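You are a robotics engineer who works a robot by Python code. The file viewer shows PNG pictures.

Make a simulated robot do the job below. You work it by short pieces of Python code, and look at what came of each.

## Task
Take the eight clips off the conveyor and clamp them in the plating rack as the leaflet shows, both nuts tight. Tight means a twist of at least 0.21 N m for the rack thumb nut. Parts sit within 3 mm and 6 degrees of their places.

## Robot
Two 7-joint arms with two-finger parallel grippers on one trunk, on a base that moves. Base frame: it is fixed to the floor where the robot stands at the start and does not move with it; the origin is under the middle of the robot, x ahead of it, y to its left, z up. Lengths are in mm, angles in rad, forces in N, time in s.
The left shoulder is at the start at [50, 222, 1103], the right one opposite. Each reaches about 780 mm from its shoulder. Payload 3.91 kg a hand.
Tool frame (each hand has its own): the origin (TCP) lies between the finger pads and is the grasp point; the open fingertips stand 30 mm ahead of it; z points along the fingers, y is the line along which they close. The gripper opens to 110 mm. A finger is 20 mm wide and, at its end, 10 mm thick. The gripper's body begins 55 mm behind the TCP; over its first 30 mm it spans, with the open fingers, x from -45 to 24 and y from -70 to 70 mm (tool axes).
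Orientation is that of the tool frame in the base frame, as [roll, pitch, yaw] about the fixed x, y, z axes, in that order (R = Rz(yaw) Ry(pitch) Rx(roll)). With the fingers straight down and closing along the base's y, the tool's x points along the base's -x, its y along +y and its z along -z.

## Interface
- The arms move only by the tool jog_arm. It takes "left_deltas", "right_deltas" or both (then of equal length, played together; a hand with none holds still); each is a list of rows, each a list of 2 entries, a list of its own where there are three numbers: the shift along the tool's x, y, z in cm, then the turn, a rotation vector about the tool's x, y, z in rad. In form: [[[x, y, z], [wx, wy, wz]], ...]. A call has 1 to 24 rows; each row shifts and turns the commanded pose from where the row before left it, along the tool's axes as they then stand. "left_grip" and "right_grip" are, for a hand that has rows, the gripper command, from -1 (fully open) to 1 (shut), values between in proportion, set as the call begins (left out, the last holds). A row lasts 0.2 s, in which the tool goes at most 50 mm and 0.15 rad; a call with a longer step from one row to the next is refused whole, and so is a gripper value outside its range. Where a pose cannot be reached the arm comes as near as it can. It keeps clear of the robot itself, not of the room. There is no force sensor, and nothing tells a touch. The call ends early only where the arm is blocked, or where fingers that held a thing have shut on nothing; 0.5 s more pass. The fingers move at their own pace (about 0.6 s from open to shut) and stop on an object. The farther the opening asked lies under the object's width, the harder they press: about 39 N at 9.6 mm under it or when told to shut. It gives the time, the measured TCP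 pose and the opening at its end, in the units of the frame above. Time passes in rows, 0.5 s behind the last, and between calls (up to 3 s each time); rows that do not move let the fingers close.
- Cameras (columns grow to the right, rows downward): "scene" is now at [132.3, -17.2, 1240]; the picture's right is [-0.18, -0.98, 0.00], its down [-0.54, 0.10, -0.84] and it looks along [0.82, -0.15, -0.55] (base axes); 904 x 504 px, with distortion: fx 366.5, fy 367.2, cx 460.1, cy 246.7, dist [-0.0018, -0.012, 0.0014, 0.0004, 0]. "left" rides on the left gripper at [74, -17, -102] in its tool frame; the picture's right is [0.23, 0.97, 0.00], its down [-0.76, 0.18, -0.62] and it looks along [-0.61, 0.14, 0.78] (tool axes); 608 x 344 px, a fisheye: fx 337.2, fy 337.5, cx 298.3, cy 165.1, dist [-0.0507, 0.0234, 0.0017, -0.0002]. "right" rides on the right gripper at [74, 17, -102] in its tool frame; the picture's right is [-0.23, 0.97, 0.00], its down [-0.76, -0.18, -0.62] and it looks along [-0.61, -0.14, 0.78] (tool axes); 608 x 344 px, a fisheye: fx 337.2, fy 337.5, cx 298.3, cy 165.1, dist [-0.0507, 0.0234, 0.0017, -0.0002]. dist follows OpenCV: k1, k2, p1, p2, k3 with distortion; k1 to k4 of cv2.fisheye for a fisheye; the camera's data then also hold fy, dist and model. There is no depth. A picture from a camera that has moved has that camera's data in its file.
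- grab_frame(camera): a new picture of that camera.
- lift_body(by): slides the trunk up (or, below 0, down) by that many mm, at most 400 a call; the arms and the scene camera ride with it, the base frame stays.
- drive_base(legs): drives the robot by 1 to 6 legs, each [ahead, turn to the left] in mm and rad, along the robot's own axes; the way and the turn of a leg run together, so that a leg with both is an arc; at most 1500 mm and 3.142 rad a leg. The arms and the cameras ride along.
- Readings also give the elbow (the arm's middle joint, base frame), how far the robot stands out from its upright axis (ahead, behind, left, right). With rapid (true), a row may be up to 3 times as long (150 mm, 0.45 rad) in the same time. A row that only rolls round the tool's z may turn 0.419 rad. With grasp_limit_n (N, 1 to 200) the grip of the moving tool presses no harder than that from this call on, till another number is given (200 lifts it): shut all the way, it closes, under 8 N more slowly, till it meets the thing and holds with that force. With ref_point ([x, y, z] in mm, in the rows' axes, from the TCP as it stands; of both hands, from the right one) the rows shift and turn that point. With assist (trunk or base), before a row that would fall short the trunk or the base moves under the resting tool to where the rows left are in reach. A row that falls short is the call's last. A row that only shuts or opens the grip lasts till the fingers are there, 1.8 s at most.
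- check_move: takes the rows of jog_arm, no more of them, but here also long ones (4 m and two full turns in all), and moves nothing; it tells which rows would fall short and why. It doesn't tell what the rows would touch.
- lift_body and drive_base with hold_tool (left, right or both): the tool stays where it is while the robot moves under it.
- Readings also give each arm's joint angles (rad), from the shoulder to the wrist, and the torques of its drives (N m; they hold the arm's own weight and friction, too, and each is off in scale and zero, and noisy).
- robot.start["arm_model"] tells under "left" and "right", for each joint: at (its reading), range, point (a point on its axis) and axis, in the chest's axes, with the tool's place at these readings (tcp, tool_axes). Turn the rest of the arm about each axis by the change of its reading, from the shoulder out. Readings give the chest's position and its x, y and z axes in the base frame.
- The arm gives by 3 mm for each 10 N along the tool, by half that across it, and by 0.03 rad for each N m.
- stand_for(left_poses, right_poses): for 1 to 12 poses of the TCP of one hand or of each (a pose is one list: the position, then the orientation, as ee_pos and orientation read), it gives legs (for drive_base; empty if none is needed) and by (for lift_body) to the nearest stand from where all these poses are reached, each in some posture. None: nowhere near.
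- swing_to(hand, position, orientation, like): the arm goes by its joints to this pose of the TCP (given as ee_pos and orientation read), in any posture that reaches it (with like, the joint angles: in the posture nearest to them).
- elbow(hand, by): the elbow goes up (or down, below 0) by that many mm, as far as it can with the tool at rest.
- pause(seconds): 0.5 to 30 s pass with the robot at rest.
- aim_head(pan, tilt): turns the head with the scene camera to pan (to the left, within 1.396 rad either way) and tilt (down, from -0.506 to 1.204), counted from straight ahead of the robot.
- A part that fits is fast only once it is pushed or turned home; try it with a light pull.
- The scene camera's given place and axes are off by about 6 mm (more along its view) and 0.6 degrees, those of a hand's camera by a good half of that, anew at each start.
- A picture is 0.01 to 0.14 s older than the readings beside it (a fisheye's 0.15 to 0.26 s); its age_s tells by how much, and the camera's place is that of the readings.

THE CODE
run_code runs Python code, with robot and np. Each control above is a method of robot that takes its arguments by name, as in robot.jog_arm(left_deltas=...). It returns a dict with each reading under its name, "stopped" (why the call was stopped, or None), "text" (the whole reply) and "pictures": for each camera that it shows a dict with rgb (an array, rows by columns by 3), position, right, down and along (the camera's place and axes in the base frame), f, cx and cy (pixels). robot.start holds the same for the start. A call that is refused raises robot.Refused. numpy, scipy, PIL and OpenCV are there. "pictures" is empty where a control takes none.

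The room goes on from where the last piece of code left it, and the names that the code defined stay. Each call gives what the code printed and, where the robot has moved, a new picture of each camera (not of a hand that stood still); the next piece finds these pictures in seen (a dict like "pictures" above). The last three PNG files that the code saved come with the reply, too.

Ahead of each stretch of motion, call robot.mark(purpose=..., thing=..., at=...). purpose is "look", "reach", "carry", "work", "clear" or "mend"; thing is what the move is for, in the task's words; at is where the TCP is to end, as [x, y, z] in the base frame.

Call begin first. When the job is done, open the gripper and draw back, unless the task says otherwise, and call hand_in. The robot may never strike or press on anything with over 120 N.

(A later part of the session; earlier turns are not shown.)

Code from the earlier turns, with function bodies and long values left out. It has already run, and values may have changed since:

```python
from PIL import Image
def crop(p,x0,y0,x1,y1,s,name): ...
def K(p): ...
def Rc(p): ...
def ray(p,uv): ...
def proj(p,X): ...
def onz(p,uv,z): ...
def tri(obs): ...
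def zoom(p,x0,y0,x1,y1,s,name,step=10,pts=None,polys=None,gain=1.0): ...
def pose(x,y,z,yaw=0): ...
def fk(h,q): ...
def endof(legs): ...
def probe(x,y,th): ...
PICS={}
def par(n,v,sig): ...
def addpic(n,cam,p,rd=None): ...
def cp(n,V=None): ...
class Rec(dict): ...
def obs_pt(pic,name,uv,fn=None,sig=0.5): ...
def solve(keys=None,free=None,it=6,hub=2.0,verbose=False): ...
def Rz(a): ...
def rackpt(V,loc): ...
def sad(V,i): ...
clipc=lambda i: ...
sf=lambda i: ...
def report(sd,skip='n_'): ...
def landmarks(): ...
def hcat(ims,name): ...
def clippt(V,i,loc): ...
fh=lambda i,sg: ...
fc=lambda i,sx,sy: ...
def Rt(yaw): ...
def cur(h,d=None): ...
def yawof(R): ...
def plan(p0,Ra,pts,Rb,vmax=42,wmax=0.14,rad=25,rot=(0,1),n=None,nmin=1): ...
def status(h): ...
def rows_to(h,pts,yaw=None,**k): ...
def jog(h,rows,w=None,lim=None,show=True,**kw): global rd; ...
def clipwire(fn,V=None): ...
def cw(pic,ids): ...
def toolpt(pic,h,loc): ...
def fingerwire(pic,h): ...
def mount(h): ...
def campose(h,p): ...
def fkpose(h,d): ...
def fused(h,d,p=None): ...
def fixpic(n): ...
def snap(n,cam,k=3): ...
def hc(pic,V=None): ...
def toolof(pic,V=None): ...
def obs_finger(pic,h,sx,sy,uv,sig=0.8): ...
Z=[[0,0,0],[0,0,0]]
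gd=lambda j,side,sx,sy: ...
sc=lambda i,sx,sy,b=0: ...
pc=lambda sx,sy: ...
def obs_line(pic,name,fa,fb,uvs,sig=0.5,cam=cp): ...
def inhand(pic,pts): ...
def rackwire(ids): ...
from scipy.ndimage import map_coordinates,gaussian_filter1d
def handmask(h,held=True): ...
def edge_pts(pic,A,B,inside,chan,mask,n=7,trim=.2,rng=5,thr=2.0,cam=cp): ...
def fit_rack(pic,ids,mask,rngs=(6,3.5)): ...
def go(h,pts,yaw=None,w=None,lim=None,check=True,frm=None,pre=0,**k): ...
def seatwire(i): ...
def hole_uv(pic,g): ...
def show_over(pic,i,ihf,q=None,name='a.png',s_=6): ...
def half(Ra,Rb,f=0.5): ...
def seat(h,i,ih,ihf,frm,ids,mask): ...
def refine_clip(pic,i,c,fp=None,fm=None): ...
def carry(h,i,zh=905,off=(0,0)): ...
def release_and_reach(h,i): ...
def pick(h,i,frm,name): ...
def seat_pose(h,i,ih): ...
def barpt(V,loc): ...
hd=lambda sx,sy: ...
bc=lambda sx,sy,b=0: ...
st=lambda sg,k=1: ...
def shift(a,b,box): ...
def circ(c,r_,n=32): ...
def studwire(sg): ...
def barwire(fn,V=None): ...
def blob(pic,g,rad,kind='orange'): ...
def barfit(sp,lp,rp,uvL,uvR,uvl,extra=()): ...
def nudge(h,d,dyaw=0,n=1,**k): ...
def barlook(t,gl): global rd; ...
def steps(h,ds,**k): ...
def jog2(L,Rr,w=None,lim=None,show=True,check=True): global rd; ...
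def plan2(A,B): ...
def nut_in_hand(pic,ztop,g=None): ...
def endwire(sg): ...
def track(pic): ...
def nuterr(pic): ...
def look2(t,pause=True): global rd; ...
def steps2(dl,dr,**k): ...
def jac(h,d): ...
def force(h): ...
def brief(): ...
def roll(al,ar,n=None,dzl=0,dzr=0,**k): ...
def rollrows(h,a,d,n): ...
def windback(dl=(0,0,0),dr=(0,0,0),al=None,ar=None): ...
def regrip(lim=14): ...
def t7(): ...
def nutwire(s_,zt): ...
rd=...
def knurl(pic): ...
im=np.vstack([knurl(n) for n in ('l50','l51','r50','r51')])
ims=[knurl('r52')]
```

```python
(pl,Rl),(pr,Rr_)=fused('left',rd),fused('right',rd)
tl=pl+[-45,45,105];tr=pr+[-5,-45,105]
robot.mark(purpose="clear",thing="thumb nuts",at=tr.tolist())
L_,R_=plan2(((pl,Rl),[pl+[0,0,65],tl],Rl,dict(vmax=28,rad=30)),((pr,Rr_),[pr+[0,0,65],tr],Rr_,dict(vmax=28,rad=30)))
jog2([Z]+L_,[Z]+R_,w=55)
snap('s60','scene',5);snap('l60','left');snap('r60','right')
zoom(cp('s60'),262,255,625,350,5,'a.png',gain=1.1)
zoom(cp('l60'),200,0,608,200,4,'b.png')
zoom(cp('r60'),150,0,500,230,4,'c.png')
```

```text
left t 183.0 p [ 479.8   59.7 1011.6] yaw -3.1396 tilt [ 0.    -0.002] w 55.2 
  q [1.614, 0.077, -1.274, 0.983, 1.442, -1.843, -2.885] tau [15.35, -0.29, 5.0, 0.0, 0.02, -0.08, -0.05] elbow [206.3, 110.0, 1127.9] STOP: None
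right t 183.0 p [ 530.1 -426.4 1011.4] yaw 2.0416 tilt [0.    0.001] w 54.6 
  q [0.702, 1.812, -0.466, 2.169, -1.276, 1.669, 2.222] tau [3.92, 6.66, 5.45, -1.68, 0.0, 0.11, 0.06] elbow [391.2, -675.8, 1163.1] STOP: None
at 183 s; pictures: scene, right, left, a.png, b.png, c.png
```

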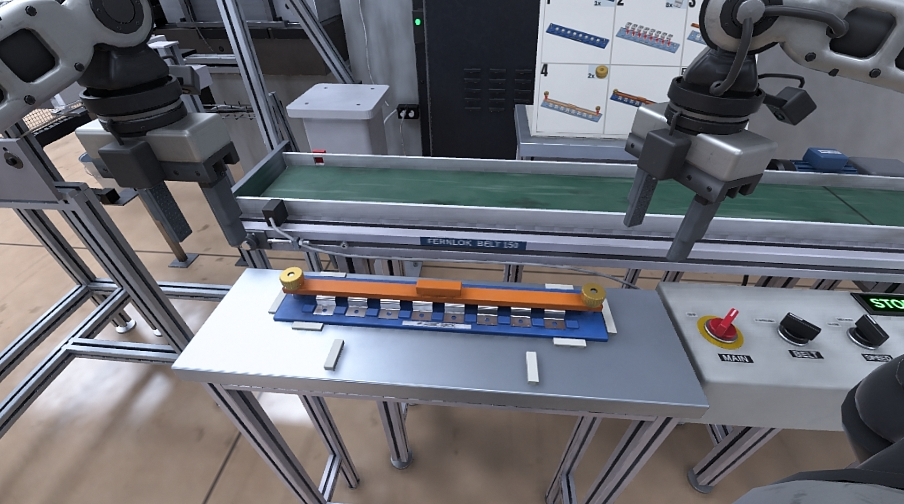

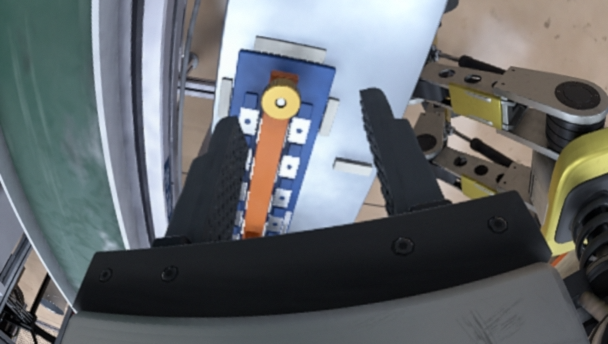

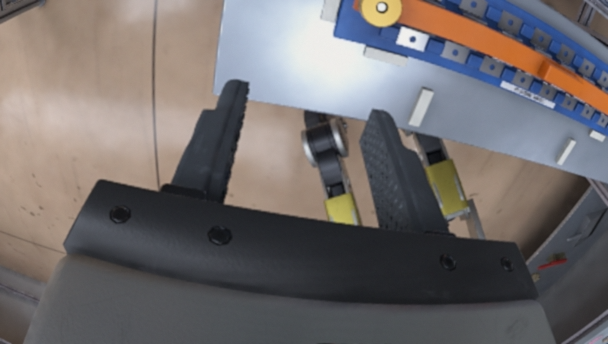

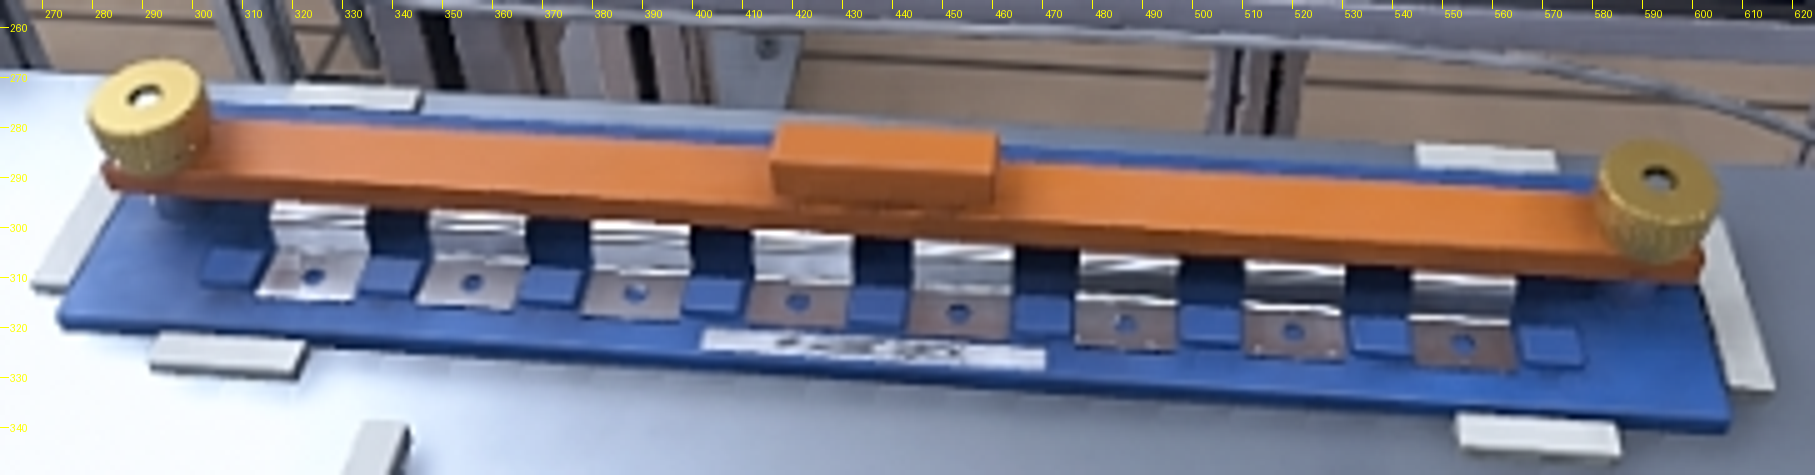

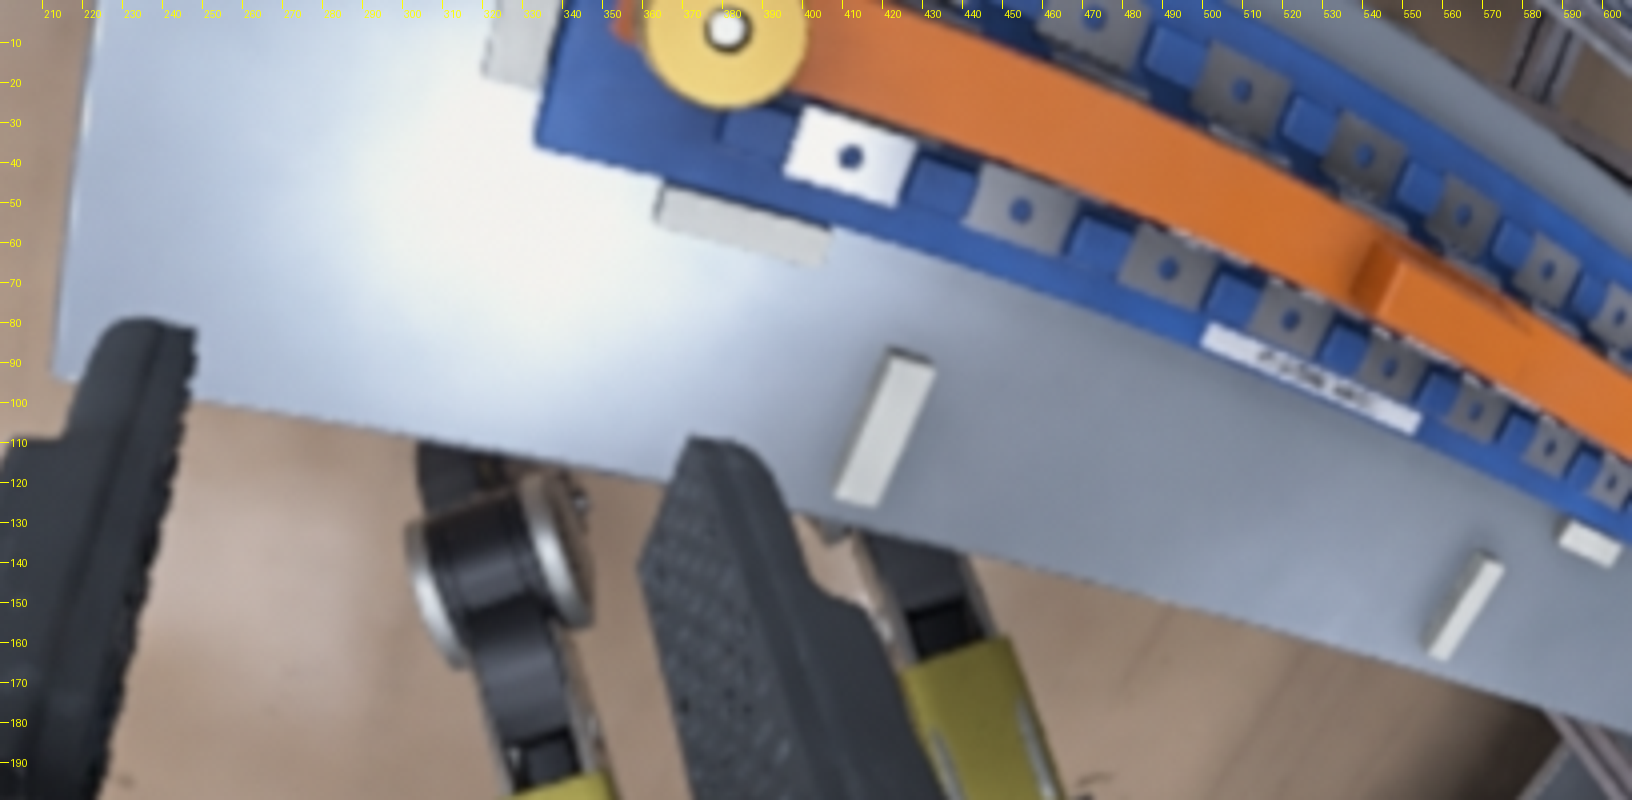

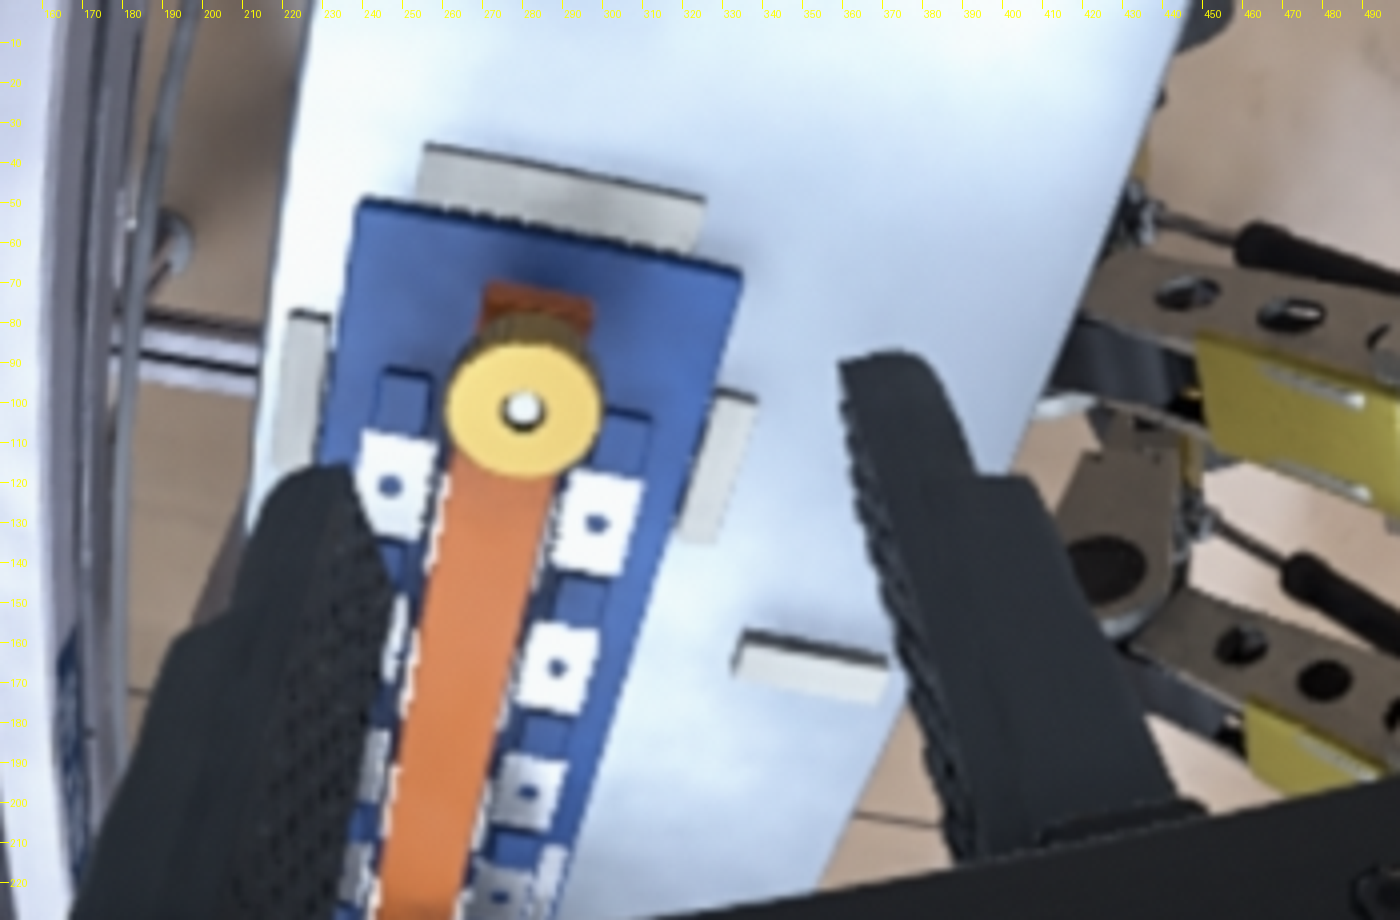

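Request:
hand_in()

```text
Handed in.
```

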